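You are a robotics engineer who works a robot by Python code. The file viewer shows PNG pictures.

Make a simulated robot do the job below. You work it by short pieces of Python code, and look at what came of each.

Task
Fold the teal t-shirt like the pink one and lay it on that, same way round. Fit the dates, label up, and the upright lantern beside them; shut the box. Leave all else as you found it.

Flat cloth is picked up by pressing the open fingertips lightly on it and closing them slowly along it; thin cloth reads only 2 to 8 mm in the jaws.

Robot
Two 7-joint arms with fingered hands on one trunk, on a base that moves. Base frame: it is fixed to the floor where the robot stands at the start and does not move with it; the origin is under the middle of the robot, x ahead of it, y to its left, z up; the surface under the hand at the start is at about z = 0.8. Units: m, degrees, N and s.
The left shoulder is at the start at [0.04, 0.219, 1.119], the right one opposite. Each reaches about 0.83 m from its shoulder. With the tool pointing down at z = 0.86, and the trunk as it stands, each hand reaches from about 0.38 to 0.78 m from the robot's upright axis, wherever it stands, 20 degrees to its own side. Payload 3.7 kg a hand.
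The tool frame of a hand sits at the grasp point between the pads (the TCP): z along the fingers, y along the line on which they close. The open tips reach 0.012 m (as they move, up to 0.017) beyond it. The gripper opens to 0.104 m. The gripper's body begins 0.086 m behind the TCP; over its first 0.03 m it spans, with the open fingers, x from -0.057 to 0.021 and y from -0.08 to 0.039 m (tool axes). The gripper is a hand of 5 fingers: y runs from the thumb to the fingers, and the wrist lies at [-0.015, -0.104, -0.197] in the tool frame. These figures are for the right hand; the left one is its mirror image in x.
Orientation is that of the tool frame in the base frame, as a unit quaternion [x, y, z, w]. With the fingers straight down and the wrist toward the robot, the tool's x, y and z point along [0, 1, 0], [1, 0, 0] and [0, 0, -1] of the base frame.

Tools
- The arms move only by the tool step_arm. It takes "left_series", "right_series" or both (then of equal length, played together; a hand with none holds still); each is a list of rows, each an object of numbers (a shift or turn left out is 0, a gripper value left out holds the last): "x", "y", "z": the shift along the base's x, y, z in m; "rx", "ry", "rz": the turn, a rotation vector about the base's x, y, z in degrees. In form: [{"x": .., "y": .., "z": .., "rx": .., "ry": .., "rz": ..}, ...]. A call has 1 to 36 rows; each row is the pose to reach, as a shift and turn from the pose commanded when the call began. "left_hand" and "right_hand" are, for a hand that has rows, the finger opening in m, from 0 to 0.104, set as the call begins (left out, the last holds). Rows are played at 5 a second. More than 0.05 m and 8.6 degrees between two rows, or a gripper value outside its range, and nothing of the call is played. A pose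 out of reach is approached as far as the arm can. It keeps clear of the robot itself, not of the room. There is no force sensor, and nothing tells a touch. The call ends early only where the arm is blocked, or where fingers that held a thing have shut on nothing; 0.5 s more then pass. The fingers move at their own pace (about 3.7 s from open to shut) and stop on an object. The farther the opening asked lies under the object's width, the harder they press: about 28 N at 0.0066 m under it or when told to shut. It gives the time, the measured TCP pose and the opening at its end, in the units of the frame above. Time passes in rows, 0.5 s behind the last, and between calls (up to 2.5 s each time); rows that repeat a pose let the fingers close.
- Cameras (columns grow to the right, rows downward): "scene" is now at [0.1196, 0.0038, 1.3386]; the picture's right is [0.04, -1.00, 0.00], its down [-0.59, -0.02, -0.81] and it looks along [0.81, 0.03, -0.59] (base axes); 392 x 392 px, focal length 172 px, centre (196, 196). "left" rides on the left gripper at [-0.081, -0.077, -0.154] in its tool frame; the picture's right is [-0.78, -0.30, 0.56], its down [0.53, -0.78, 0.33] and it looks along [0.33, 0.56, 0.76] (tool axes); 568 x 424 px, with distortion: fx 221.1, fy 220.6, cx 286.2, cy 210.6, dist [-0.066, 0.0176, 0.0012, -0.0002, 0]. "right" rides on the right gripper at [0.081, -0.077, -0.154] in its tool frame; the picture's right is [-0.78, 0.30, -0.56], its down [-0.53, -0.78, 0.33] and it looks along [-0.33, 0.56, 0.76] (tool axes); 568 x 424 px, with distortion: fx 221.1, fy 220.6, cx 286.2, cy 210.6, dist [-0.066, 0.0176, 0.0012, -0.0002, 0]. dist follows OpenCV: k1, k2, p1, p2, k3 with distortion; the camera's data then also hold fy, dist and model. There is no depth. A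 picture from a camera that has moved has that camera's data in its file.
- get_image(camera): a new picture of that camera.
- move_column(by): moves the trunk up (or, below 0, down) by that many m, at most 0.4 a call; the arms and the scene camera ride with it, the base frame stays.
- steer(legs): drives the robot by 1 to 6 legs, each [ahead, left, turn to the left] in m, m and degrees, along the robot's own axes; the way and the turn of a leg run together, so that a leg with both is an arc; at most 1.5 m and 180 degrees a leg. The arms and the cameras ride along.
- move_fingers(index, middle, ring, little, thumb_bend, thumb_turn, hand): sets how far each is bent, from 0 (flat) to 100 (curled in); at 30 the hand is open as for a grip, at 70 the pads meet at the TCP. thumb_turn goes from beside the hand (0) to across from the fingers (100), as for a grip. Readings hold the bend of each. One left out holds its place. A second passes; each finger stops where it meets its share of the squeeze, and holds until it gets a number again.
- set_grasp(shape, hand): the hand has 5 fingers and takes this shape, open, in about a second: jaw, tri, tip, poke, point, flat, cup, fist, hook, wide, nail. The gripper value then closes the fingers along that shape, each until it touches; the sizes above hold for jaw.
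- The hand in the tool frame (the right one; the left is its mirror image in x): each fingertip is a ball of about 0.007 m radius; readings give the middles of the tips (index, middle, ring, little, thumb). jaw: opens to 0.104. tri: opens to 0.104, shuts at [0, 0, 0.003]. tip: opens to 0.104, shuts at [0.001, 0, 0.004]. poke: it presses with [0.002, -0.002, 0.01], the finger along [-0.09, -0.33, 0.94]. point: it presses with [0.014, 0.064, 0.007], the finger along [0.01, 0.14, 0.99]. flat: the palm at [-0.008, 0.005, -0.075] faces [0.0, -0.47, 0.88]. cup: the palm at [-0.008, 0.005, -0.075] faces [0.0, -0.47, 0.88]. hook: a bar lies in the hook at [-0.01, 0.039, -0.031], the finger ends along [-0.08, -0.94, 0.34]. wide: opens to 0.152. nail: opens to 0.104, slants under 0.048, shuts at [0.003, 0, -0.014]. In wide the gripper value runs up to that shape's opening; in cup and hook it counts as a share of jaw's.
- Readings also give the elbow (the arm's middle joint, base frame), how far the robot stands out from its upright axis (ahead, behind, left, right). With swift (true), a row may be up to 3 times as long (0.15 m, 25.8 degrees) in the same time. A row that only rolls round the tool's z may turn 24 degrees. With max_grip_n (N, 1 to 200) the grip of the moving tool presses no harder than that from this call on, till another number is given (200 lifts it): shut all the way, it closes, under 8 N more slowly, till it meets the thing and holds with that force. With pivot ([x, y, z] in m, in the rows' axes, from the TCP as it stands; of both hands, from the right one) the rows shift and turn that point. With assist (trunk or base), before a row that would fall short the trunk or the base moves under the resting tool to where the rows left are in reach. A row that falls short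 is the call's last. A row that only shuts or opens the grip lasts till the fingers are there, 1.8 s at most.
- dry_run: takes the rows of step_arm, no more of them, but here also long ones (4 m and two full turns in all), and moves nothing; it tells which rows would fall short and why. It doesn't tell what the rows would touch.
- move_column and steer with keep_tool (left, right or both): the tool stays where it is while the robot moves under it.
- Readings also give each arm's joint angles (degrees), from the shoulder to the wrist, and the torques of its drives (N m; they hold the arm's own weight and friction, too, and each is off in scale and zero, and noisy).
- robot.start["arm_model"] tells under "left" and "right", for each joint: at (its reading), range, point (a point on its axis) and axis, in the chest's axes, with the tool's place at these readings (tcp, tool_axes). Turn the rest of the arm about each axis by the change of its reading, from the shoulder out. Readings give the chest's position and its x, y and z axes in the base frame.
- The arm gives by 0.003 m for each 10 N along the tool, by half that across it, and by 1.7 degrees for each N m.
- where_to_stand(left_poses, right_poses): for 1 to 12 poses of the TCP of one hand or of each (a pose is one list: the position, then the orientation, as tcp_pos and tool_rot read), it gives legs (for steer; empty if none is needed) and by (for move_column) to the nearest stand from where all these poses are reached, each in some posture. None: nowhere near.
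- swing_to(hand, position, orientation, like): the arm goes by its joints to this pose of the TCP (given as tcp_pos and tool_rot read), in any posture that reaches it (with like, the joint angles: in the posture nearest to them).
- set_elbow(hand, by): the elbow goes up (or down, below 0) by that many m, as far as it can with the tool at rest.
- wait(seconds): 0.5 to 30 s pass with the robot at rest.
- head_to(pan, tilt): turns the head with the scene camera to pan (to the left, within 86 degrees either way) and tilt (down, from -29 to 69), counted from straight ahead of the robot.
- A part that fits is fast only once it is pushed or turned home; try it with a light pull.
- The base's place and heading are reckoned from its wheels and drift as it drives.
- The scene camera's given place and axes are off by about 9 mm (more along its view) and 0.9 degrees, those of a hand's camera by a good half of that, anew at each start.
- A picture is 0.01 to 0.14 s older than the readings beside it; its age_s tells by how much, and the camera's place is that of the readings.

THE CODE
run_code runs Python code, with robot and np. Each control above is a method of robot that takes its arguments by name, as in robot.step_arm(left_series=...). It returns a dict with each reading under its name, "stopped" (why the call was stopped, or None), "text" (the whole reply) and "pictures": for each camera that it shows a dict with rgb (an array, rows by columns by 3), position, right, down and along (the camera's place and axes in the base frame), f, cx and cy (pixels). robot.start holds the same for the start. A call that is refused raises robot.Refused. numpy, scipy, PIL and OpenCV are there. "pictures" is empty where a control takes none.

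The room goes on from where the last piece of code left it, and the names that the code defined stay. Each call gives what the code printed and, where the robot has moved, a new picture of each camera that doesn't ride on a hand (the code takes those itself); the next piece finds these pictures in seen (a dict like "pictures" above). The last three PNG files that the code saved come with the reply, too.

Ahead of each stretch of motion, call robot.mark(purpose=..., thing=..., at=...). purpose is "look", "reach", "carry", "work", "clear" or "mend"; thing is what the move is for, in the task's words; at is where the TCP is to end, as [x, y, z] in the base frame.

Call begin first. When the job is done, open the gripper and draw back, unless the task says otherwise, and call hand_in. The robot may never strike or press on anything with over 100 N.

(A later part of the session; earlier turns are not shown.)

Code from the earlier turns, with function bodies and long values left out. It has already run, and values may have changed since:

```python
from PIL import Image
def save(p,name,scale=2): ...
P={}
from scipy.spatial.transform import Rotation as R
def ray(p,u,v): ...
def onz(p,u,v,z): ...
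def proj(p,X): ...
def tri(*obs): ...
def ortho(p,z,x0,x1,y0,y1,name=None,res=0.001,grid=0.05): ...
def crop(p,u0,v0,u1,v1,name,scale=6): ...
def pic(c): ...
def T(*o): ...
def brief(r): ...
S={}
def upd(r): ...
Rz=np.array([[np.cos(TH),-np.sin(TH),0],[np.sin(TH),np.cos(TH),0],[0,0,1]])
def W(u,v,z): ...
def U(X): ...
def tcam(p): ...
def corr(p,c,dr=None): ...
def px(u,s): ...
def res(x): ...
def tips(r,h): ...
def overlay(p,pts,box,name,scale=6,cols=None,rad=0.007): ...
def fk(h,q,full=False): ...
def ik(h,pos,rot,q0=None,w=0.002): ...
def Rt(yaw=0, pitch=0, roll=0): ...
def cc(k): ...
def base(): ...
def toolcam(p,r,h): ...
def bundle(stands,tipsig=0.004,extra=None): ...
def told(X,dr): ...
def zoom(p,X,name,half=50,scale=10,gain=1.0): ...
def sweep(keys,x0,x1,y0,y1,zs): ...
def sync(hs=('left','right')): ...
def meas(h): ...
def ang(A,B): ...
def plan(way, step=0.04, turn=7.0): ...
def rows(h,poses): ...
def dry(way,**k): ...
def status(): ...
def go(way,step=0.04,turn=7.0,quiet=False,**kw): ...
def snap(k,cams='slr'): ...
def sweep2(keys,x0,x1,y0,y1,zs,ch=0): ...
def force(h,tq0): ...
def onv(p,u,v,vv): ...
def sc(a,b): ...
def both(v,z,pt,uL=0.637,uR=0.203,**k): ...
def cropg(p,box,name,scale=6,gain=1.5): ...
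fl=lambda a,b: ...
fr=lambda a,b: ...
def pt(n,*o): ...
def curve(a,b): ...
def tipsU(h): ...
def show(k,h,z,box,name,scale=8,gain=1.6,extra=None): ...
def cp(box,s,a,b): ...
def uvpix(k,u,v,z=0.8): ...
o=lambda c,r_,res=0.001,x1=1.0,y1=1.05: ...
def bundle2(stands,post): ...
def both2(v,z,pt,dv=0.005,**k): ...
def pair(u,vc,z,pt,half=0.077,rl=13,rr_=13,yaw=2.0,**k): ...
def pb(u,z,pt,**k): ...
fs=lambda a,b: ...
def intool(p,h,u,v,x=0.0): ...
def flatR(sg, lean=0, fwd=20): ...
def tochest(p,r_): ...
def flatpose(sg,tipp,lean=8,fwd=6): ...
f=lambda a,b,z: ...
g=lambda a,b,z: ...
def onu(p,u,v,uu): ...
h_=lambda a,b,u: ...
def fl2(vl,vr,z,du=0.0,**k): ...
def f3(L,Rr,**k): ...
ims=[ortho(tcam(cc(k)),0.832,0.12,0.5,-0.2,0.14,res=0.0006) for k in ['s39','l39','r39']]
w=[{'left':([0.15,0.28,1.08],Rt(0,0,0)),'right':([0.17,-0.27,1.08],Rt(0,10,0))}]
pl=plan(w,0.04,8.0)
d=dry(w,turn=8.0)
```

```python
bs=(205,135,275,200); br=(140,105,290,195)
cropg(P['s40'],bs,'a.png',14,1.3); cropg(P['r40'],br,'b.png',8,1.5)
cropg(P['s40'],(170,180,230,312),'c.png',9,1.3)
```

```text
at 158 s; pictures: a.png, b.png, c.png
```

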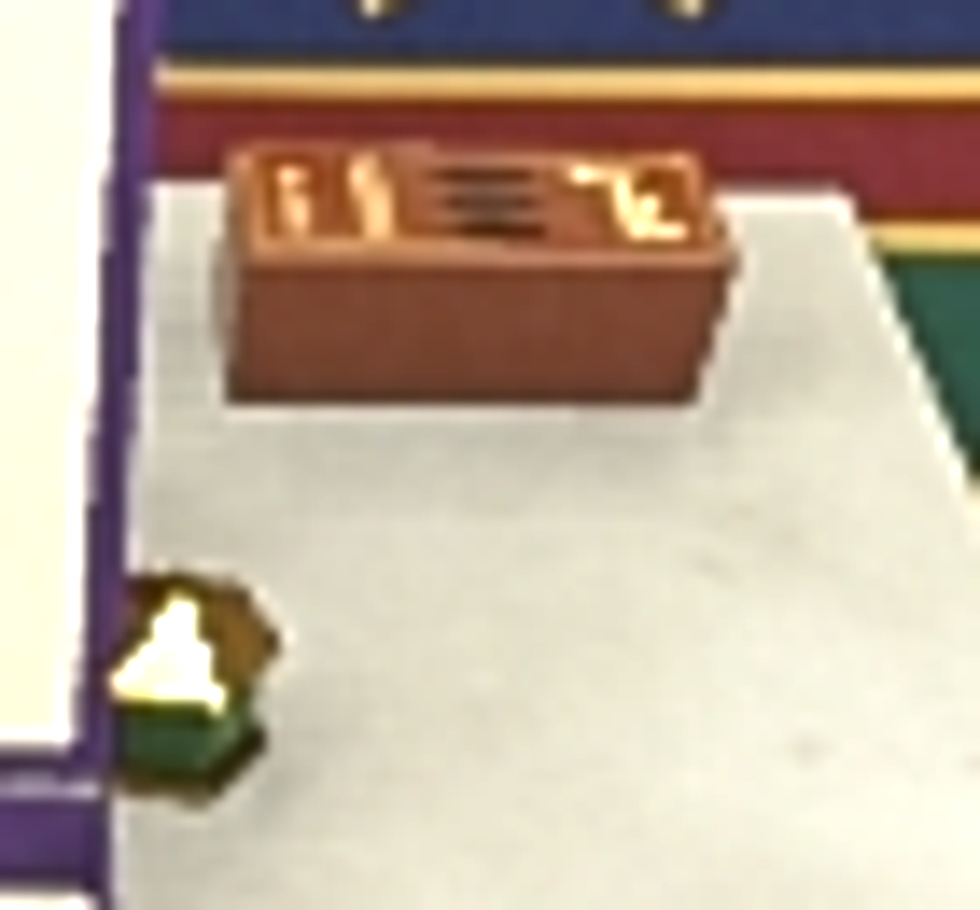

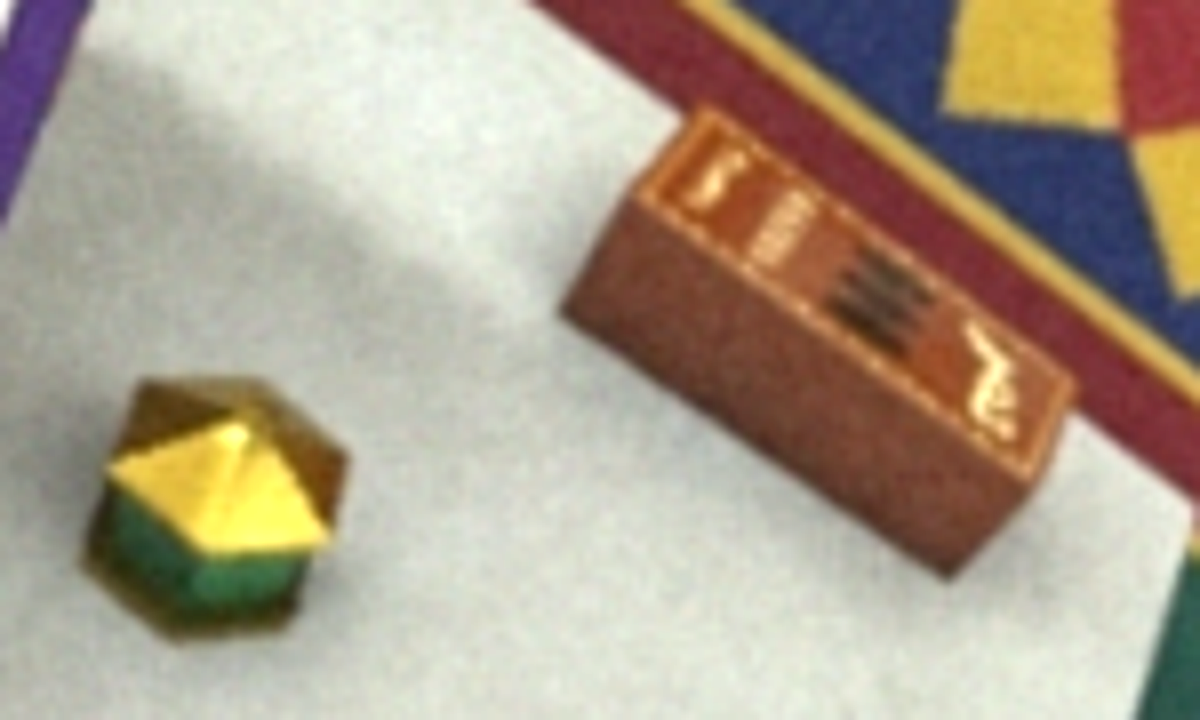

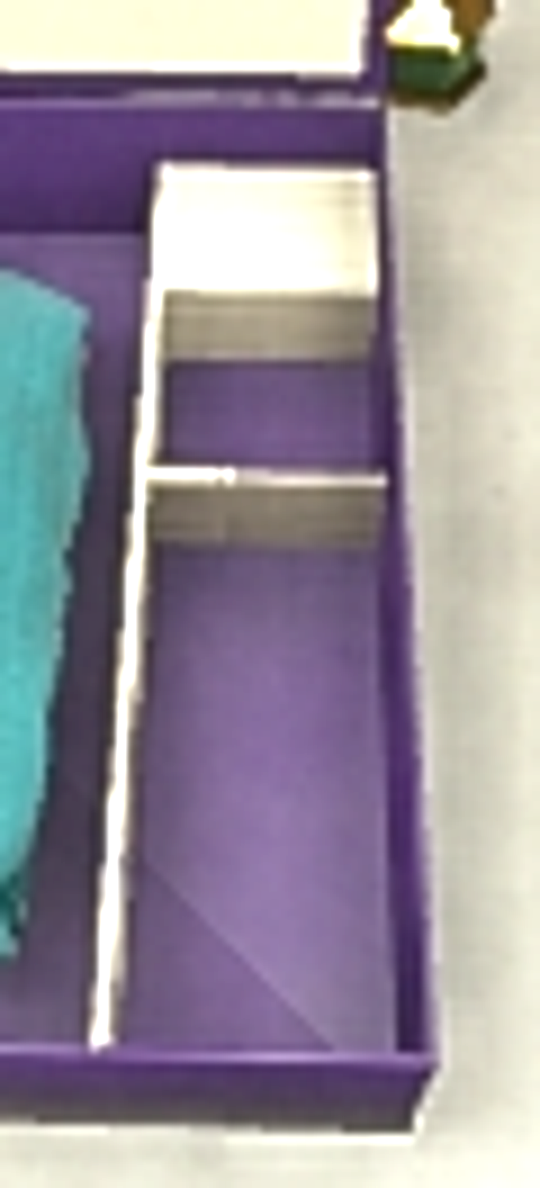

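```python
s=cc('s40'); r_=cc('r40'); l_=cc('l40')
ds={'bl':((228,403),(560,311)),'br':((695,403),(950,582)),'tfl':((236,256),(633,189)),'tfr':((733,264),(1030,483)),'tbl':((230,143),(702,102)),'tbr':((697,152),(1078,383))}
for k,(a,b_) in ds.items():
    pt(k,(s,*cp(bs,14,*a)),(r_,*cp(br,8,*b_)))
    z=0.801 if k[0]=='b' else 0.855
    print('   s',U(onz(s,*cp(bs,14,*a),z)).round(4),' r',U(onz(r_,*cp(br,8,*b_),z)).round(4))
print('lantern')
pt('tip',(s,*cp(bs,14,182,597)),(r_,*cp(br,8,237,422)))
pt('roof fl',(s,*cp(bs,14,112,690)),(r_,*cp(br,8,108,470)))
pt('roof f',(s,*cp(bs,14,222,705)),(r_,*cp(br,8,207,553)))
pt('roof fr',(s,*cp(bs,14,283,642)),(r_,*cp(br,8,331,543)))
for a in [(80,563),(172,643),(290,628)]: print('base',U(onz(r_,*cp(br,8,*a),0.801)).round(4))
for z in (0.835,0.84,0.845):
  Xs=np.array([U(onz(r_,*cp(br,8,*a),z)) for a in [(108,470),(207,553),(331,543),(353,461),(262,378),(142,380)]])
  print(z,Xs.mean(0).round(4),np.linalg.norm(Xs-Xs.mean(0),axis=1).round(4), np.degrees(np.arctan2(*(Xs-Xs.mean(0))[:,[1,0]].T)).round(0))
b3=(170,180,230,312)
for n,a,z in [('div front',(100,1050),0.854),('cross L',(148,472),0.854),('cross R',(385,478),0.854),('cross Lb',(155,543),0.804),('cross Rb',(375,545),0.804),('fill fl',(163,291),0.854),('fill fr',(377,291),0.854),('fill bl',(162,165),0.854),('fill br',(374,172),0.854),('fill flb',(163,359),0.804),('FR top',(437,1060),0.886),('BR top',(385,105),0.886),('FR bot',(416,1130),0.801)]:
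    print(n,U(onz(s,*cp(b3,9,*a),z)).round(4))
print([k for k in P])
```

```text
bl [ 0.7246 -0.2982  0.8012] [0.0023, 0.0023]
   s [ 0.7285 -0.2978  0.801 ]  r [ 0.7216 -0.2991  0.801 ]
br [ 0.7192 -0.4544  0.8075] [0.0029, 0.0029]
   s [ 0.7321 -0.4573  0.801 ]  r [ 0.7226 -0.4568  0.801 ]
tfl [ 0.7424 -0.2972  0.8472] [0.0028, 0.0028]
   s [ 0.7357 -0.2953  0.855 ]  r [ 0.7276 -0.2996  0.855 ]
tfr [ 0.7197 -0.4524  0.8626] [0.0022, 0.0022]
   s [ 0.7347 -0.4569  0.855 ]  r [ 0.7264 -0.4547  0.855 ]
tbl [ 0.7875 -0.2969  0.8606] [0.0038, 0.0038]
   s [ 0.8037 -0.2981  0.855 ]  r [ 0.7892 -0.2973  0.855 ]
tbr [ 0.7851 -0.4538  0.8622] [0.0025, 0.0025]
   s [ 0.8014 -0.4584  0.855 ]  r [ 0.7916 -0.4559  0.855 ]
lantern
tip [ 0.555  -0.2678  0.8637] [0.0028, 0.0028]
roof fl [ 0.5385 -0.2495  0.8434] [0.0032, 0.0032]
roof f [ 0.5303 -0.2791  0.8466] [0.0029, 0.0029]
roof fr [ 0.5537 -0.2981  0.8473] [0.004, 0.004]
base [ 0.5375 -0.2508  0.801 ]
base [ 0.5311 -0.2797  0.801 ]
base [ 0.5545 -0.2992  0.801 ]
0.835 [ 0.5646 -0.2689  0.835 ] [0.0305 0.0303 0.03   0.03   0.0308 0.0302] [ 140. -162. -100.  -43.   19.   78.]
0.84 [ 0.5604 -0.27    0.84  ] [0.0301 0.0299 0.0297 0.0296 0.0304 0.0298] [ 140. -162. -100.  -43.   19.   78.]
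0.845 [ 0.5563 -0.2712  0.845 ] [0.0297 0.0295 0.0293 0.0292 0.03   0.0294] [ 140. -162. -100.  -43.   19.   78.]
div front [ 0.1517 -0.1585  0.854 ]
cross L [ 0.3219 -0.1598  0.854 ]
cross R [ 0.3216 -0.2388  0.854 ]
cross Lb [ 0.3221 -0.16    0.804 ]
cross Rb [ 0.3233 -0.2386  0.804 ]
fill fl [ 0.3969 -0.1604  0.854 ]
fill fr [ 0.3988 -0.2387  0.854 ]
fill bl [ 0.4581 -0.1564  0.854 ]
fill br [ 0.4565 -0.2394  0.854 ]
fill flb [ 0.4009 -0.1582  0.804 ]
FR top [ 0.1451 -0.2427  0.886 ]
BR top [ 0.4623 -0.2417  0.886 ]
FR bot [ 0.145  -0.2446  0.801 ]
['scene', 'left', 'right', 's1', 's2', 'l2', 'r2', 's0', 'l0', 'r0', 's3', 'l3', 'r3', 's4', 'l4', 'r4', 's5', 'l5', 'r5', 'l6', 'r6', 's7', 'l7', 'r7', 's8', 'l8', 'r8', 's9', 'l9', 'r9', 's10', 'l10', 'r10', 's11', 'l11', 'r11', 's12', 'l12', 'r12', 's13', 'l13', 'r13', 's14', 'l14', 'r14', 'l15', 'r15', 'l16', 'r16', 's16', 'r17', 'r18', 's19', 'l19', 'r19', 's20', 'l20', 'r20', 's21', 'l21', 'r21', 's22', 'l22', 'r22', 's23', 'l23', 'r23', 's24', 'l24', 'r24', 'l25', 'r25', 's26', 'l26', 'r26', 's27', 'l27', 'r27', 's28', 'l28', 'r28', 's29', 'l29', 'r29', 's30', 'l30', 'r30', 's31', 'l31', 'r31', 's32', 'l32', 'r32', 's33', 'l33', 'r33', 'l34', 'r34', 's35', 'l35', 'r35', 's36', 'l36', 'r36', 's37', 's38', 'l38', 'r38', 's39', 'l39', 'r39', 's40', 'l40', 'r40']
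at 158 s; pictures: none, as the robot has not moved
```

```python
print({k:v for k,v in S.items() if k not in('pictures','text')})
print(S['text'][:1500])
print('leg foot',U(onz(s,735/3,975/3,0)),U(onz(s,737/3,985/3,0)))
ortho(tcam(s),0.28,-0.1,0.4,-0.7,0.3,'a.png',0.001)
cropg(P['s40'],(130,310,330,365),'b.png',6,1.3)
for j in robot.start['arm_model']['right']['joints'] if 'joints' in robot.start['arm_model']['right'] else robot.start['arm_model']['right'].items(): print(j)
```

```text
{'stopped': None, 'time_s': 156.4, 'left_tcp_pos': [0.3145, 0.1499, 1.0797], 'left_tool_rot': [0.646, 0.763, 0.003, 0.0], 'left_gripper_width': 0.1016, 'left_shape': 'jaw', 'left_bend': [31.0, 30.0, 30.0, 30.0, 30.0, 97.0], 'left_fingertips': [[-0.0059, 0.0588, 0.0025], [0.0111, 0.0582, 0.0039], [0.0284, 0.0599, 0.0], [0.0432, 0.0568, -0.0191], [0.0003, -0.0597, 0.0017]], 'left_joint angles': [105.1, 75.1, -69.8, 128.8, 85.2, -92.0, 51.5], 'left_joint torques': [8.08, -3.19, 5.66, -2.27, -0.54, 0.62, -0.07], 'left_elbow': [0.0209, 0.3359, 1.152], 'right_tcp_pos': [0.4233, -0.3887, 1.0793], 'right_tool_rot': [0.646, 0.759, 0.067, 0.056], 'right_gripper_width': 0.0965, 'right_shape': 'jaw', 'right_bend': [31.0, 30.0, 30.0, 30.0, 34.0, 98.0], 'right_fingertips': [[0.0058, 0.0591, 0.0031], [-0.0111, 0.0601, 0.0042], [-0.0286, 0.0606, -0.0004], [-0.0435, 0.0572, -0.0189], [-0.0005, -0.06, 0.0005]], 'right_joint angles': [144.5, 75.2, -114.0, 137.0, -101.8, 78.2, -116.1], 'right_joint torques': [6.42, -7.4, 5.1, -2.58, -0.79, -0.52, 0.05], 'right_elbow': [0.186, -0.693, 1.195], 'trunk travel left (down, up)': [-0.356, 0.115], 'robot x, y, heading': [-0.0119, -0.2008, 10.8], 'stands out': [0.47, 0.37, 0.59, 0.59], 'chest position': [-0.0124, -0.2011, 1.1183], 'chest axes': [[0.9824, 0.187, -0.0011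], [-0.187, 0.9824, 0.0005], [0.0011, -0.0003, 1.0]], 'head pan, tilt': [-0.1, 48.0], 'cut short': 'leg 2', "left joints allow a turn about the tool's z of": [200.0, -140.0], "right joints allow a turn about the tool's z of": [310.0, -40.0]}
time_s: 156.4
left_tcp_pos: [0.3145, 0.1499, 1.0797]
left_tool_rot: [0.646, 0.763, 0.003, 0.0]
left_gripper_width: 0.1016
left_shape: jaw
left_bend: [31.0, 30.0, 30.0, 30.0, 30.0, 97.0]
left_fingertips: [[-0.0059, 0.0588, 0.0025], [0.0111, 0.0582, 0.0039], [0.0284, 0.0599, 0.0], [0.0432, 0.0568, -0.0191], [0.0003, -0.0597, 0.0017]]
left_joint angles: [105.1, 75.1, -69.8, 128.8, 85.2, -92.0, 51.5]
left_joint torques: [8.08, -3.19, 5.66, -2.27, -0.54, 0.62, -0.07]
left_elbow: [0.0209, 0.3359, 1.152]
right_tcp_pos: [0.4233, -0.3887, 1.0793]
right_tool_rot: [0.646, 0.759, 0.067, 0.056]
right_gripper_width: 0.0965
right_shape: jaw
right_bend: [31.0, 30.0, 30.0, 30.0, 34.0, 98.0]
right_fingertips: [[0.0058, 0.0591, 0.0031], [-0.0111, 0.0601, 0.0042], [-0.0286, 0.0606, -0.0004], [-0.0435, 0.0572, -0.0189], [-0.0005, -0.06, 0.0005]]
right_joint angles: [144.5, 75.2, -114.0, 137.0, -101.8, 78.2, -116.1]
right_joint torques: [6.42, -7.4, 5.1, -2.58, -0.79, -0.52, 0.05]
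right_elbow: [0.186, -0.693, 1.195]
trunk travel left (down, up): [-0.356, 0.115]
robot x, y, heading: [-0.0119, -0.2008, 10.8]
stands out: [0.47, 0.37, 0.59, 0.59]
chest position: [-0.0124, -0.2011, 1.1183]
chest axes: [[0.9824, 0.187, -0.0011], [-0.187, 0.9824, 0.0005], [0.0011, -0.0003, 1.0]]
head pan, tilt: [-0.1, 48.0]
leg foot [ 0.1813316 -0.4904591  0.       ] [ 0.16516263 -0.4918467   0.        ]
('at', [132.3, 47.19, -84.43, 105.9, -84.0, 98.45, -120.73])
('range', [[-66.0, 170.0], [-23.0, 147.0], [-147.0, 147.0], [2.0, 144.0], [-164.0, 164.0], [-115.0, 115.0], [-172.0, 172.0]])
('point', [[0.0386, -0.1507, 0.0006], [0.0386, -0.2193, 0.0006], [0.0864, -0.2891, 0.0442], [0.2074, -0.4385, 0.1571], [0.2495, -0.3691, 0.2081], [0.3128, -0.1996, 0.2911], [0.3459, -0.1999, 0.2472]])
('axis', [[0.0, -1.0, -0.0001], [0.6739, 0.0001, -0.7388], [0.502, -0.7337, 0.4579], [-0.7234, -0.0661, 0.6873], [0.3183, 0.8514, 0.4169], [-0.685, 0.5106, -0.5197], [0.6015, -0.0063, -0.7989]])
('slides', [False, False, False, False, False, False, False])
('tcp', [0.4172, -0.186, 0.0937])
('tool_axes', [[0.0035, 1.0, -0.0052], [1.0, -0.0035, -0.0004], [-0.0004, -0.0052, -1.0]])
at 158 s; pictures: a.png, b.png
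```

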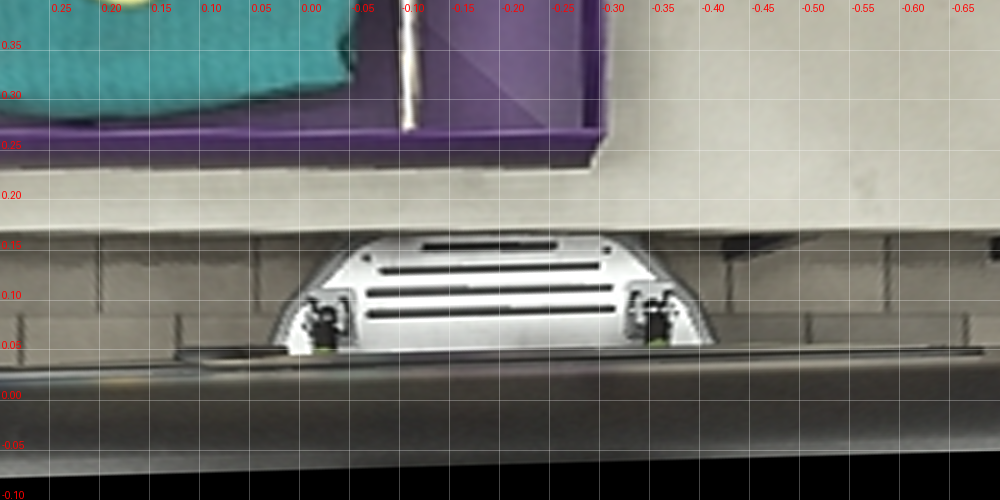

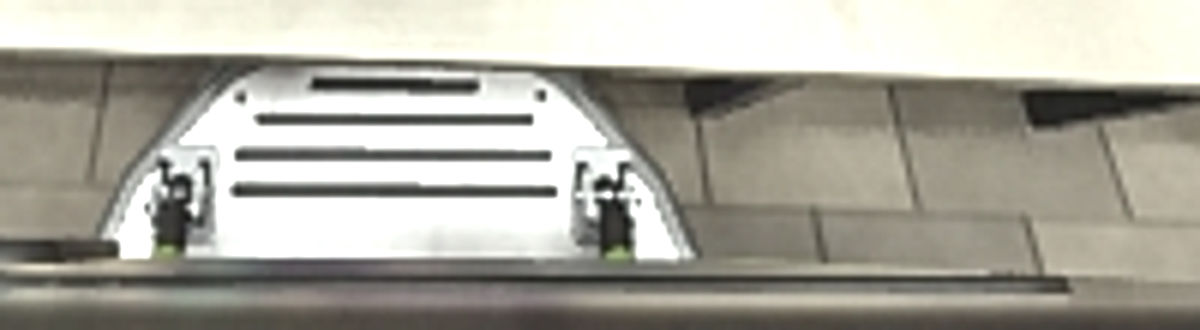

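```python
def ikb(h,pos,rot,bs_,cz=1.118,q0=None):
    Qb=R.from_euler('z',bs_[2],degrees=True).as_matrix()
    pc=Qb.T@(np.array(pos)-np.array([bs_[0],bs_[1],cz])); rc=Qb.T@rot
    q,e,a=ik(h,pc,rc,S[h+'_joint angles'] if q0 is None else q0)
    p,r2,pts,ax=fk(h,q,True)
    T=lambda x:(Qb@x+np.array([bs_[0],bs_[1],cz])).round(3)
    return q.round(0),round(e,4),round(a,1),T(pts[3]),T(pts[5])
for bs_ in [(-0.045,-0.196,20),(-0.045,-0.196,26),(-0.035,-0.196,26),(-0.035,-0.196,30)]:
    for z in (0.848,0.93):
        print(bs_,z,*ikb('right',(0.757,-0.372,z),Rt(0,0,0),bs_))
print()
for bs_ in [(-0.15,-0.15,26),(-0.2,-0.196,26),(-0.15,-0.05,10),(-0.12,-0.1,0),(-0.2,-0.1,20)]:
    print(bs_,'dates',*ikb('right',(0.235,-0.195,0.865),Rt(90,-15,0),bs_))
    print(bs_,'lant ',*ikb('right',(0.556,-0.271,0.84),Rt(60,0,0),bs_))
    print(bs_,'lant2',*ikb('right',(0.36,-0.2,0.84),Rt(10,0,0),bs_))
q=R.from_matrix(Rz@Rt(0,0,0)).as_quat()
print(robot.where_to_stand(right_poses=[list(W(0.757,-0.372,0.848))+list(q)])['text'])
```

```text
(-0.045, -0.196, 20) 0.848 [  89.   37. -109.   37.  -91.   43. -152.] 0.0 0.0 [ 0.375 -0.462  1.106] [ 0.653 -0.387  1.045]
(-0.045, -0.196, 20) 0.93 [  98.   38. -109.   40.  -91.   51. -153.] 0.0 0.0 [ 0.372 -0.471  1.147] [ 0.653 -0.387  1.127]
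(-0.045, -0.196, 26) 0.848 [  93.   49. -116.   49.  -94.   41. -144.] 0.0 0.0 [ 0.386 -0.482  1.121] [ 0.653 -0.387  1.045]
(-0.045, -0.196, 26) 0.93 [ 102.   50. -115.   52.  -93.   50. -147.] 0.0 0.0 [ 0.38  -0.491  1.157] [ 0.653 -0.387  1.127]
(-0.035, -0.196, 26) 0.848 [  95.   51. -118.   54.  -96.   41. -140.] 0.0 0.0 [ 0.391 -0.493  1.127] [ 0.653 -0.387  1.045]
(-0.035, -0.196, 26) 0.93 [ 104.   52. -117.   56.  -95.   50. -144.] 0.0 0.0 [ 0.385 -0.502  1.161] [ 0.653 -0.387  1.127]
(-0.035, -0.196, 30) 0.848 [  98.   58. -122.   59.  -98.   40. -137.] 0.0 0.0 [ 0.396 -0.5    1.134] [ 0.653 -0.387  1.045]
(-0.035, -0.196, 30) 0.93 [ 108.   59. -120.   61.  -97.   50. -142.] 0.0 0.0 [ 0.388 -0.509  1.164] [ 0.653 -0.387  1.127]

(-0.15, -0.15, 26) dates [ 129.   57. -145.  135.  -96.   41. -170.] 0.0066 3.4 [ 0.231 -0.497  1.221] [ 0.234 -0.239  1.081]
(-0.15, -0.15, 26) lant  [ 114.   58. -145.   87.  -95.   16. -170.] 0.0231 16.7 [ 0.249 -0.492  1.176] [ 0.441 -0.331  1.023]
(-0.15, -0.15, 26) lant2 [ 105.   62. -126.  128. -138.   67.  -83.] 0.0 0.0 [ 0.246 -0.503  1.151] [ 0.26  -0.233  1.037]
(-0.2, -0.196, 26) dates [ 127.   44. -145.  124.  -91.   33. -170.] 0.0094 5.7 [ 0.202 -0.481  1.247] [ 0.222 -0.242  1.079]
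(-0.2, -0.196, 26) lant  [ 107.   48. -141.   76.  -90.   15. -170.] 0.0275 19.0 [ 0.225 -0.486  1.169] [ 0.425 -0.333  1.02 ]
(-0.2, -0.196, 26) lant2 [ 103.   52. -122.  114. -132.   63.  -86.] 0.0 0.0 [ 0.222 -0.499  1.155] [ 0.26  -0.233  1.037]
(-0.15, -0.05, 10) dates [ 127.   48. -145.  134. -104.   37. -170.] 0.0246 12.4 [ 0.148 -0.452  1.239] [ 0.194 -0.214  1.074]
(-0.15, -0.05, 10) lant  [ 108.   42. -145.   79.  -96.    8. -170.] 0.034 24.4 [ 0.193 -0.421  1.179] [ 0.406 -0.311  1.011]
(-0.15, -0.05, 10) lant2 [ 104.   57. -124.  119. -134.   54.  -99.] 0.0 0.0 [ 0.152 -0.481  1.152] [ 0.26  -0.233  1.037]
(-0.12, -0.1, 0) dates [ 129.   22. -145.  128.  -95.   19. -170.] 0.0147 8.6 [ 0.161 -0.43   1.292] [ 0.207 -0.238  1.075]
(-0.12, -0.1, 0) lant  [ 106.   25. -141.   77.  -90.    8. -170.] 0.0319 22.3 [ 0.204 -0.444  1.182] [ 0.411 -0.323  1.014]
(-0.12, -0.1, 0) lant2 [  99.   36. -117.  115. -133.   59.  -93.] 0.0 0.0 [ 0.183 -0.493  1.15 ] [ 0.26  -0.233  1.037]
(-0.2, -0.1, 20) dates [ 127.   54. -145.  130. -102.   40. -170.] 0.0222 11.8 [ 0.153 -0.469  1.225] [ 0.196 -0.221  1.075]
(-0.2, -0.1, 20) lant  [ 108.   48. -145.   76.  -94.   10. -170.] 0.0343 24.1 [ 0.191 -0.435  1.172] [ 0.405 -0.315  1.011]
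(-0.2, -0.1, 20) lant2 [ 105.   60. -125.  115. -133.   56.  -97.] 0.0 0.0 [ 0.162 -0.485  1.153] [ 0.26  -0.233  1.037]
legs: [[0.075, 0.0, 0.0], [0.0, 0.0, 30.0]]
by: 0.0
at 161 s; pictures: scene
```

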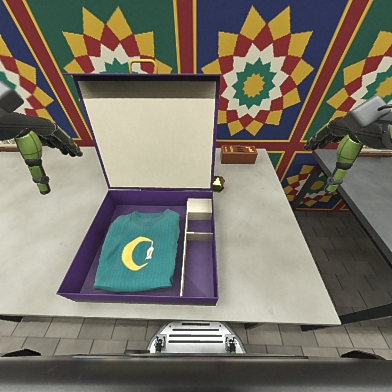

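```python
qf=[100,50,-110,70,86,-50,30]
for bs_ in [(-0.045,-0.196,26)]:
    for z in (0.848,0.93,1.0):
        print(bs_,z,*ikb('right',(0.757,-0.372,z),Rt(0,0,0),bs_,q0=qf))
qp=[110,50,-110,120,86,-60,0]
for bs_ in [(-0.2,-0.196,26),(-0.15,-0.15,26),(-0.15,-0.05,10),(-0.12,-0.1,0),(-0.2,-0.1,20),(-0.16,-0.196,15)]:
    print(bs_,'dates',*ikb('right',(0.235,-0.195,0.865),Rt(90,-15,0),bs_,q0=qp))
    print(bs_,'datesH',*ikb('right',(0.235,-0.195,0.97),Rt(90,-5,0),bs_,q0=qp))
    print(bs_,'lant ',*ikb('right',(0.556,-0.271,0.84),Rt(50,0,0),bs_,q0=qp))
    print(bs_,'lant2',*ikb('right',(0.36,-0.2,0.84),Rt(50,0,0),bs_,q0=qp))
# joint-linear flip path
b0=base()
def Tb(x,bs_,cz=1.118): return R.from_euler('z',bs_[2],degrees=True).as_matrix()@x+np.array([bs_[0],bs_[1],cz])
q1=ikb('right',(0.735,-0.385,0.97),Rt(0,5,0),(-0.045,-0.196,26),q0=qf)[0]; q0=np.array(S['right_joint angles']); print(q1)
for t in np.linspace(0,1,11):
    p,r2,pts,ax=fk('right',q0+(q1-q0)*t,True); print(round(t,1),Tb(p,b0).round(3),'cam',Tb(p+r2@np.array([0.081,-0.077,-0.154]),b0).round(3),'elb',Tb(pts[3],b0).round(3))
```

```text
(-0.045, -0.196, 26) 0.848 [  91.   49. -112.   49.   84.  -42.   35.] 0.0 0.0 [ 0.385 -0.484  1.117] [ 0.653 -0.387  1.045]
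(-0.045, -0.196, 26) 0.93 [ 101.   51. -111.   51.   84.  -52.   32.] 0.0 0.0 [ 0.38  -0.492  1.152] [ 0.653 -0.387  1.127]
(-0.045, -0.196, 26) 1.0 [ 107.   49. -110.   49.   86.  -59.   28.] 0.0 0.0 [ 0.377 -0.487  1.179] [ 0.653 -0.387  1.197]
(-0.2, -0.196, 26) dates [ 103.   57. -113.  118.   92.  -54.   -5.] 0.0 0.0 [ 0.209 -0.527  1.152] [ 0.25  -0.245  1.083]
(-0.2, -0.196, 26) datesH [ 111.   66. -103.  121.  107.  -59.  -12.] 0.0 0.0 [ 0.18  -0.567  1.168] [ 0.25  -0.282  1.176]
(-0.2, -0.196, 26) lant  [ 82.  47. -93.  47. 111. -47. -33.] 0.0 0.0 [ 0.233 -0.47   1.087] [ 0.5   -0.361  1.037]
(-0.2, -0.196, 26) lant2 [  93.   62. -110.  108.   66.  -40.   33.] 0.0 0.0 [ 0.197 -0.549  1.122] [ 0.304 -0.29   1.037]
(-0.15, -0.15, 26) dates [ 105.   68. -115.  132.   87.  -56.   -1.] 0.0 0.0 [ 0.226 -0.53   1.145] [ 0.25  -0.245  1.083]
(-0.15, -0.15, 26) datesH [ 115.   77. -104.  133.  106.  -62.   -9.] 0.0 0.0 [ 0.189 -0.568  1.152] [ 0.25  -0.282  1.176]
(-0.15, -0.15, 26) lant  [  87.   61. -102.   69.  109.  -42.  -26.] 0.0 0.0 [ 0.25  -0.498  1.106] [ 0.5   -0.361  1.037]
(-0.15, -0.15, 26) lant2 [  95.   74. -113.  121.   60.  -42.   36.] 0.0 0.0 [ 0.207 -0.554  1.12 ] [ 0.304 -0.29   1.037]
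(-0.15, -0.05, 10) dates [ 103.   64. -113.  123.   98.  -57.  -25.] 0.0 0.0 [ 0.127 -0.504  1.146] [ 0.25  -0.245  1.083]
(-0.15, -0.05, 10) datesH [ 110.   71. -101.  122.  116.  -65.  -32.] 0.0 0.0 [ 0.091 -0.528  1.157] [ 0.25  -0.282  1.176]
(-0.15, -0.05, 10) lant  [ 80.  38. -87.  39. 115. -56. -50.] 0.0 0.0 [ 0.211 -0.393  1.076] [ 0.5   -0.361  1.037]
(-0.15, -0.05, 10) lant2 [  96.   64. -113.  109.   82.  -36.    8.] 0.0 0.0 [ 0.127 -0.505  1.127] [ 0.304 -0.29   1.037]
(-0.12, -0.1, 0) dates [  99.   42. -108.  120.   96.  -55.  -16.] 0.0 0.0 [ 0.165 -0.517  1.152] [ 0.25  -0.245  1.083]
(-0.12, -0.1, 0) datesH [105.  50. -96. 120. 113. -60. -24.] 0.0 0.0 [ 0.13  -0.55   1.174] [ 0.25  -0.282  1.176]
(-0.12, -0.1, 0) lant  [ 81.  23. -88.  39. 111. -54. -43.] 0.0 0.0 [ 0.216 -0.423  1.074] [ 0.5   -0.361  1.037]
(-0.12, -0.1, 0) lant2 [  92.   45. -108.  107.   74.  -38.   20.] 0.0 0.0 [ 0.157 -0.53   1.119] [ 0.304 -0.29   1.037]
(-0.2, -0.1, 20) dates [ 103.   66. -113.  119.   97.  -57.  -21.] 0.0 0.0 [ 0.142 -0.51   1.144] [ 0.25  -0.245  1.083]
(-0.2, -0.1, 20) datesH [ 111.   74. -103.  119.  113.  -65.  -28.] 0.0 0.0 [ 0.11  -0.539  1.154] [ 0.25  -0.282  1.176]
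(-0.2, -0.1, 20) lant  [ 80.  41. -85.  31. 116. -56. -51.] 0.0 0.0 [ 0.211 -0.39   1.076] [ 0.5   -0.361  1.037]
(-0.2, -0.1, 20) lant2 [  97.   68. -114.  106.   80.  -36.   13.] 0.0 0.0 [ 0.139 -0.515  1.127] [ 0.304 -0.29   1.037]
(-0.16, -0.196, 15) dates [ 100.   42. -110.  117.   92.  -53.   -2.] 0.0 0.0 [ 0.222 -0.527  1.156] [ 0.25  -0.245  1.083]
(-0.16, -0.196, 15) datesH [ 108.   51. -100.  120.  106.  -56.   -9.] 0.0 0.0 [ 0.194 -0.57   1.182] [ 0.25  -0.282  1.176]
(-0.16, -0.196, 15) lant  [ 83.  34. -93.  48. 107. -47. -29.] 0.0 0.0 [ 0.238 -0.484  1.084] [ 0.5   -0.361  1.037]
(-0.16, -0.196, 15) lant2 [  90.   48. -105.  107.   64.  -43.   36.] 0.0 0.0 [ 0.209 -0.557  1.113] [ 0.304 -0.29   1.037]
[ 108.   59. -111.   67.   74.  -53.   41.]
0.0 [ 0.353 -0.453  1.081] cam [ 0.25  -0.372  1.219] elb [ 0.069 -0.715  1.194]
0.1 [ 0.352 -0.386  1.086] cam [ 0.292 -0.381  1.267] elb [ 0.079 -0.712  1.197]
0.2 [ 0.366 -0.335  1.13 ] cam [ 0.348 -0.419  1.3  ] elb [ 0.09  -0.708  1.198]
0.3 [ 0.407 -0.319  1.193] cam [ 0.407 -0.476  1.301] elb [ 0.101 -0.705  1.198]
0.4 [ 0.472 -0.346  1.25 ] cam [ 0.451 -0.534  1.268] elb [ 0.112 -0.701  1.198]
0.5 [ 0.545 -0.411  1.278] cam [ 0.473 -0.575  1.213] elb [ 0.123 -0.697  1.196]
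0.6 [ 0.607 -0.498  1.263] cam [ 0.476 -0.588  1.158] elb [ 0.134 -0.692  1.192]
0.7 [ 0.644 -0.585  1.21 ] cam [ 0.474 -0.578  1.124] elb [ 0.145 -0.688  1.188]
0.8 [ 0.649 -0.652  1.133] cam [ 0.483 -0.562  1.114] elb [ 0.156 -0.683  1.182]
0.9 [ 0.628 -0.688  1.05 ] cam [ 0.506 -0.559  1.119] elb [ 0.167 -0.678  1.175]
1.0 [ 0.591 -0.691  0.98 ] cam [ 0.539 -0.58   1.125] elb [ 0.177 -0.673  1.167]
at 161 s; pictures: none, as the robot has not moved
```

```python
for pos,rt in [((0.52,-0.60,1.12),(-10,45,0)),((0.54,-0.62,1.12),(0,45,0)),((0.56,-0.62,1.12),(10,50,0)),((0.56,-0.60,1.10),(10,40,0)),((0.55,-0.60,1.10),(0,35,10))]:
    q,e,a,el,wr=ikb('right',pos,Rt(*rt),b0); print(pos,rt,q,e,a,el)
    for q1_ in [q1]:
        Ps=np.array([Tb(fk('right',q+(q1_-q)*t)[0],b0) for t in np.linspace(0,1,11)])
        d=Ps[-1]-Ps[0]; d/=np.linalg.norm(d); dev=np.linalg.norm((Ps-Ps[0])-np.outer((Ps-Ps[0])@d,d),axis=1)
        print('   dev',dev.max().round(3),'lid dist',np.linalg.norm(Ps-[0.515,-0.245,1.205],axis=1).min().round(3),'zmin',Ps[:,2].min().round(3))
```

```text
(0.52, -0.6, 1.12) (-10, 45, 0) [ 131.   83. -121.  117. -154.   47. -107.] 0.0 0.0 [ 0.056 -0.726  1.149]
   dev 0.16 lid dist 0.252 zmin 0.98
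(0.54, -0.62, 1.12) (0, 45, 0) [ 131.   84. -121.  106. -139.   27. -125.] 0.0 0.0 [ 0.051 -0.727  1.144]
   dev 0.167 lid dist 0.304 zmin 0.98
(0.56, -0.62, 1.12) (10, 50, 0) [ 131.   82. -127.   96. -119.    7. -146.] 0.0 0.0 [ 0.059 -0.725  1.149]
   dev 0.186 lid dist 0.356 zmin 0.98
(0.56, -0.6, 1.1) (10, 40, 0) [ 128.   78. -123.   97. -106.   19. -156.] 0.0 0.0 [ 0.075 -0.72   1.16 ]
   dev 0.197 lid dist 0.316 zmin 0.98
(0.55, -0.6, 1.1) (0, 35, 10) [ 129.   79. -121.   97. -104.   26. -149.] 0.0 0.0 [ 0.072 -0.721  1.16 ]
   dev 0.192 lid dist 0.315 zmin 0.98
at 161 s; pictures: none, as the robot has not moved
```

```python
def rotb(pos,rot,bs_,dpsi):
    Rr=R.from_euler('z',dpsi,degrees=True).as_matrix(); c=np.array([bs_[0],bs_[1],0])
    return Rr@(np.array(pos)-c)+c, Rr@rot
pre,prot=rotb((0.725,-0.39,0.97),Rt(0,5,0),b0,-25); print(pre)
qt=ikb('right',pre,prot,b0,q0=[100,50,-110,60,84,-52,35])[0]; print(qt)
w=[{'right':((0.53,-0.61,1.11),Rt(-3,42,0))}]
dry(w)
robot.mark(purpose='reach',thing='dates',at=list(W(0.757,-0.372,0.848)))
go(w,step=0.045,turn=8)
try:
    upd(robot.swing_to(hand='right',position=list(W(*pre)),orientation=list(R.from_matrix(Rz@prot).as_quat()),like=[float(x) for x in qt])); sync(['right']); status()
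except robot.Refused as e: print('refused',e)
snap('41','r'); save(P['r41'],'b.png',2)
```

```text
[ 0.57091514 -0.69719605  0.97      ]
[ 108.   62. -111.   71.   72.  -55.   43.]
6 rows: every row is in reach
right fingertips at the last pose, as now bent (base frame): [[0.668, -0.503, 1.147], [0.671, -0.52, 1.147], [0.67, -0.537, 1.15], [0.657, -0.553, 1.162], [0.579, -0.519, 1.069]]
left pos [0.3345 0.0962 1.0798] err [-0.5  0.3  0.1] ang 0.0 w 0.1016 elbow [0.076 0.328 1.152] q [105.1, 75.1, -69.8, 128.8, 85.2, -92.0, 51.5] tq [8.33, -3.33, 5.43, -2.11, -0.53, 0.63, -0.09]
right pos [ 0.5292 -0.6099  1.11  ] err [-0.8  0.1  0. ] ang 0.3 w 0.0965 elbow [ 0.051 -0.726  1.143] q [127.4, 84.0, -117.1, 110.0, -140.7, 35.4, -121.8] tq [8.5, -7.45, 7.42, -0.39, -0.59, -0.77, 0.08]
t 165.1 chest z 1.1183 stopped None
wall 1.4
left pos [0.3349 0.0962 1.0797] err [-0.1  0.2  0. ] ang 0.0 w 0.1016 elbow [0.076 0.328 1.151] q [105.2, 75.1, -69.8, 128.9, 85.3, -92.0, 51.5] tq [8.28, -3.31, 5.66, -2.12, -0.53, 0.7, -0.02]
right pos [ 0.5709 -0.6969  0.9698] err [0. 0. 0.] ang 0.0 w 0.0965 elbow [ 0.161 -0.684  1.157] q [105.6, 63.0, -106.5, 71.6, 70.7, -56.1, 42.1] tq [13.89, -3.28, 6.46, -0.99, -0.45, 0.53, -0.01]
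t 170.9 chest z 1.1181 stopped None
at 172 s; pictures: scene, b.png
```

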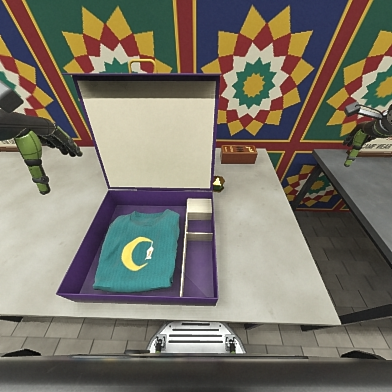

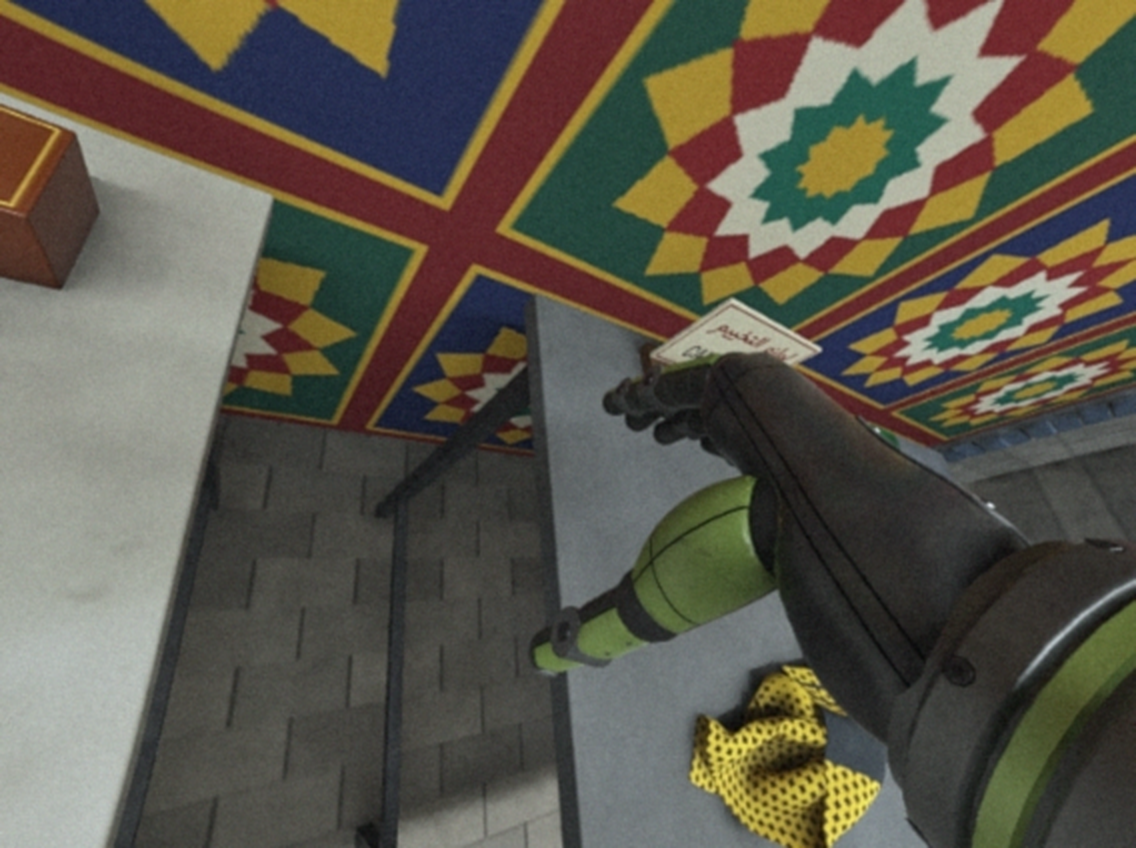

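```python
r=upd(robot.steer(legs=[[0,0,25]])); sync(); status(); print(base(), r.get('cut short'))
snap('42'); save(P['s42'],'a.png',3); save(P['r42'],'b.png',2)
```

```text
left pos [0.1745 0.2306 1.0799] err [0. 0. 0.] ang 0.0 w 0.1016 elbow [-0.159  0.331  1.151] q [105.1, 75.2, -69.8, 128.9, 85.3, -92.0, 51.5] tq [8.33, -3.26, 5.56, -2.31, -0.56, 0.57, -0.04]
right pos [ 0.7256 -0.3873  0.9698] err [0. 0. 0.] ang 0.0 w 0.0965 elbow [ 0.349 -0.549  1.157] q [105.7, 63.0, -106.5, 71.6, 70.7, -56.2, 42.0] tq [12.96, -3.27, 6.57, -0.57, -0.37, 0.7, 0.02]
t 175.7 chest z 1.118 stopped None
[-0.04791934 -0.19547181 26.2       ] None
at 178 s; pictures: scene, a.png, b.png
```

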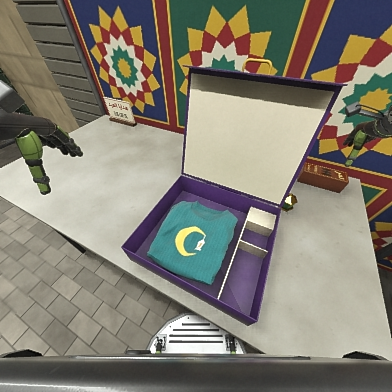

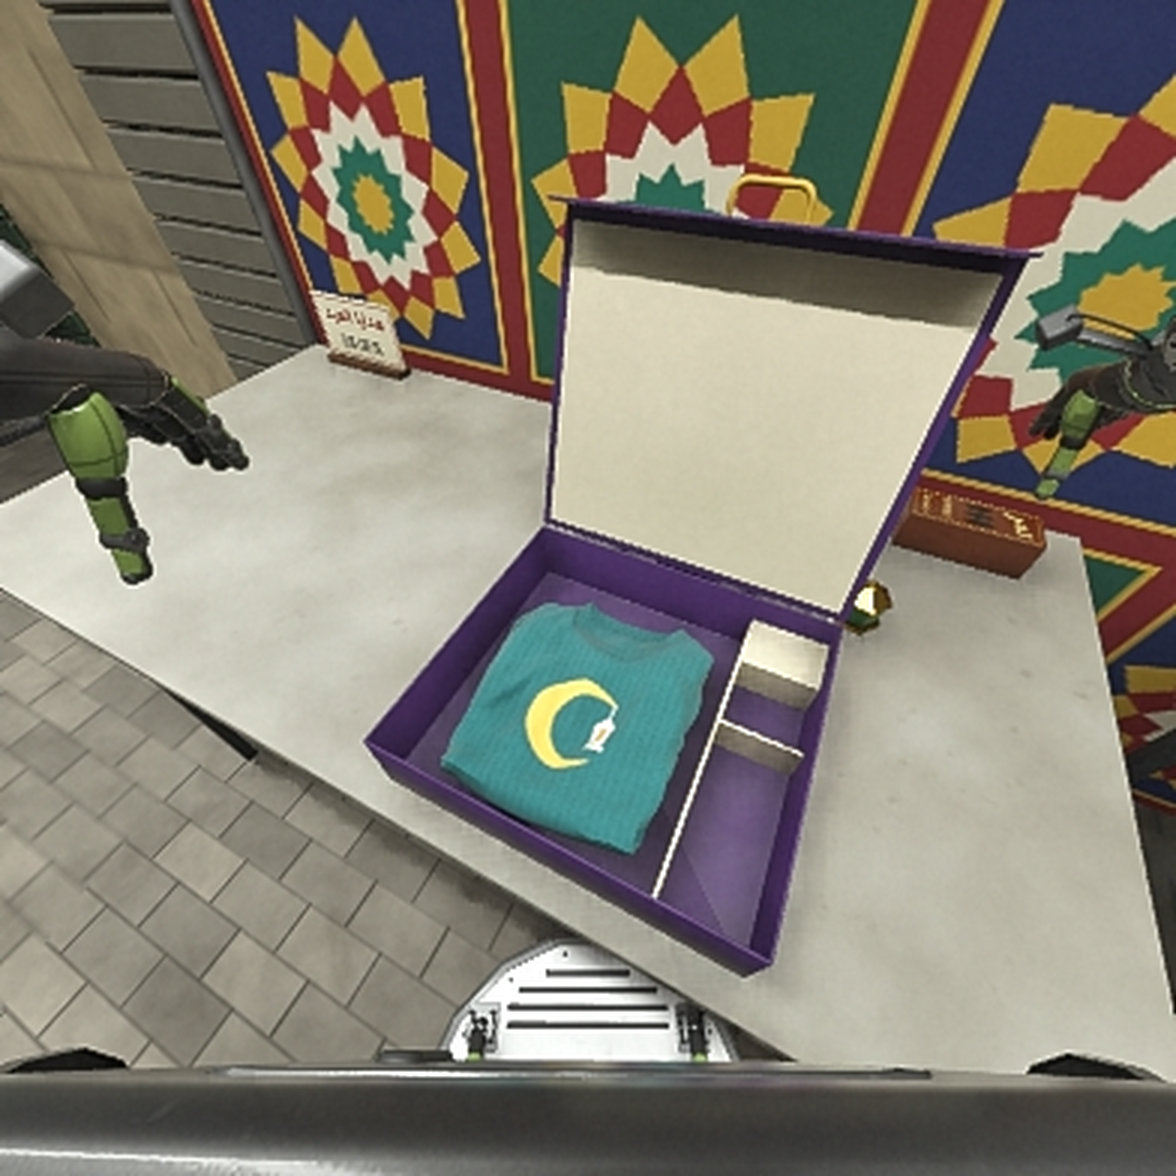

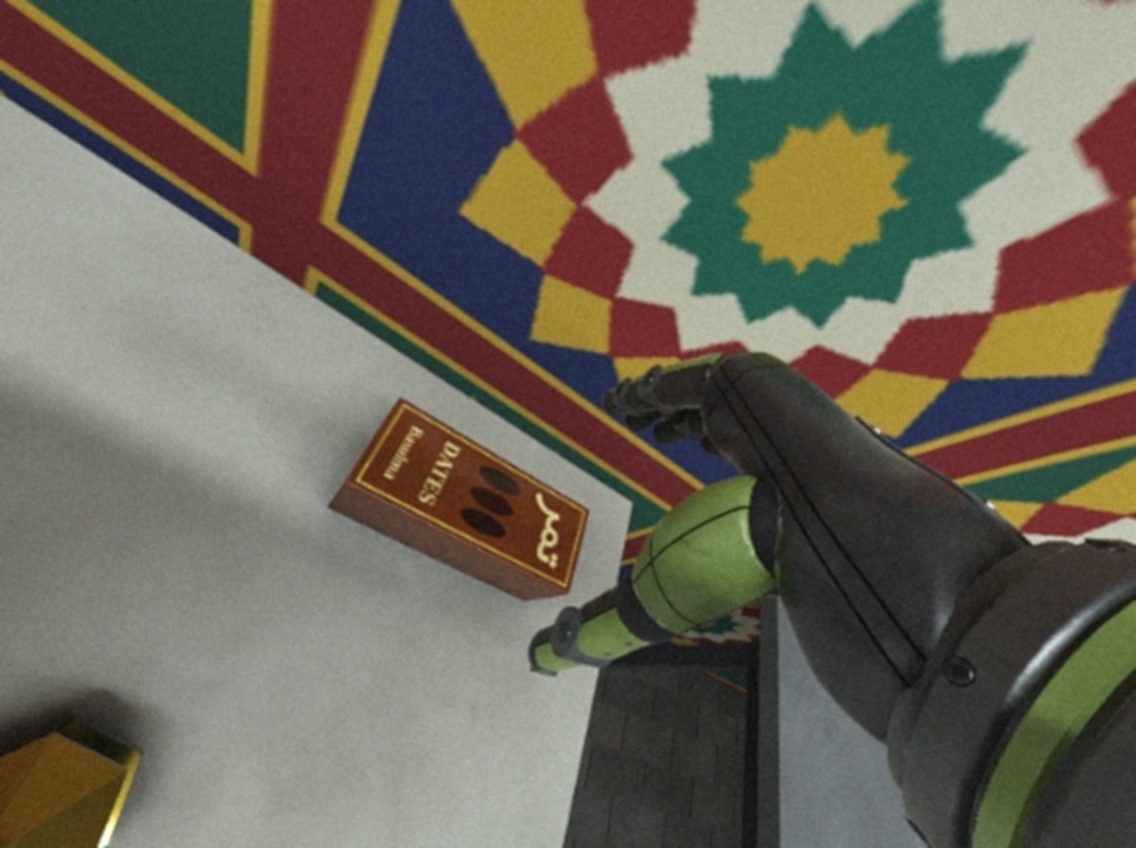

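```python
b4=(155,190,305,310); cropg(P['r42'],b4,'a.png',8,1.5)
b5=(0,40,60,155); cropg(P['r41'],b5,'b.png',8,1.5)
```

```text
at 178 s; pictures: a.png, b.png
```

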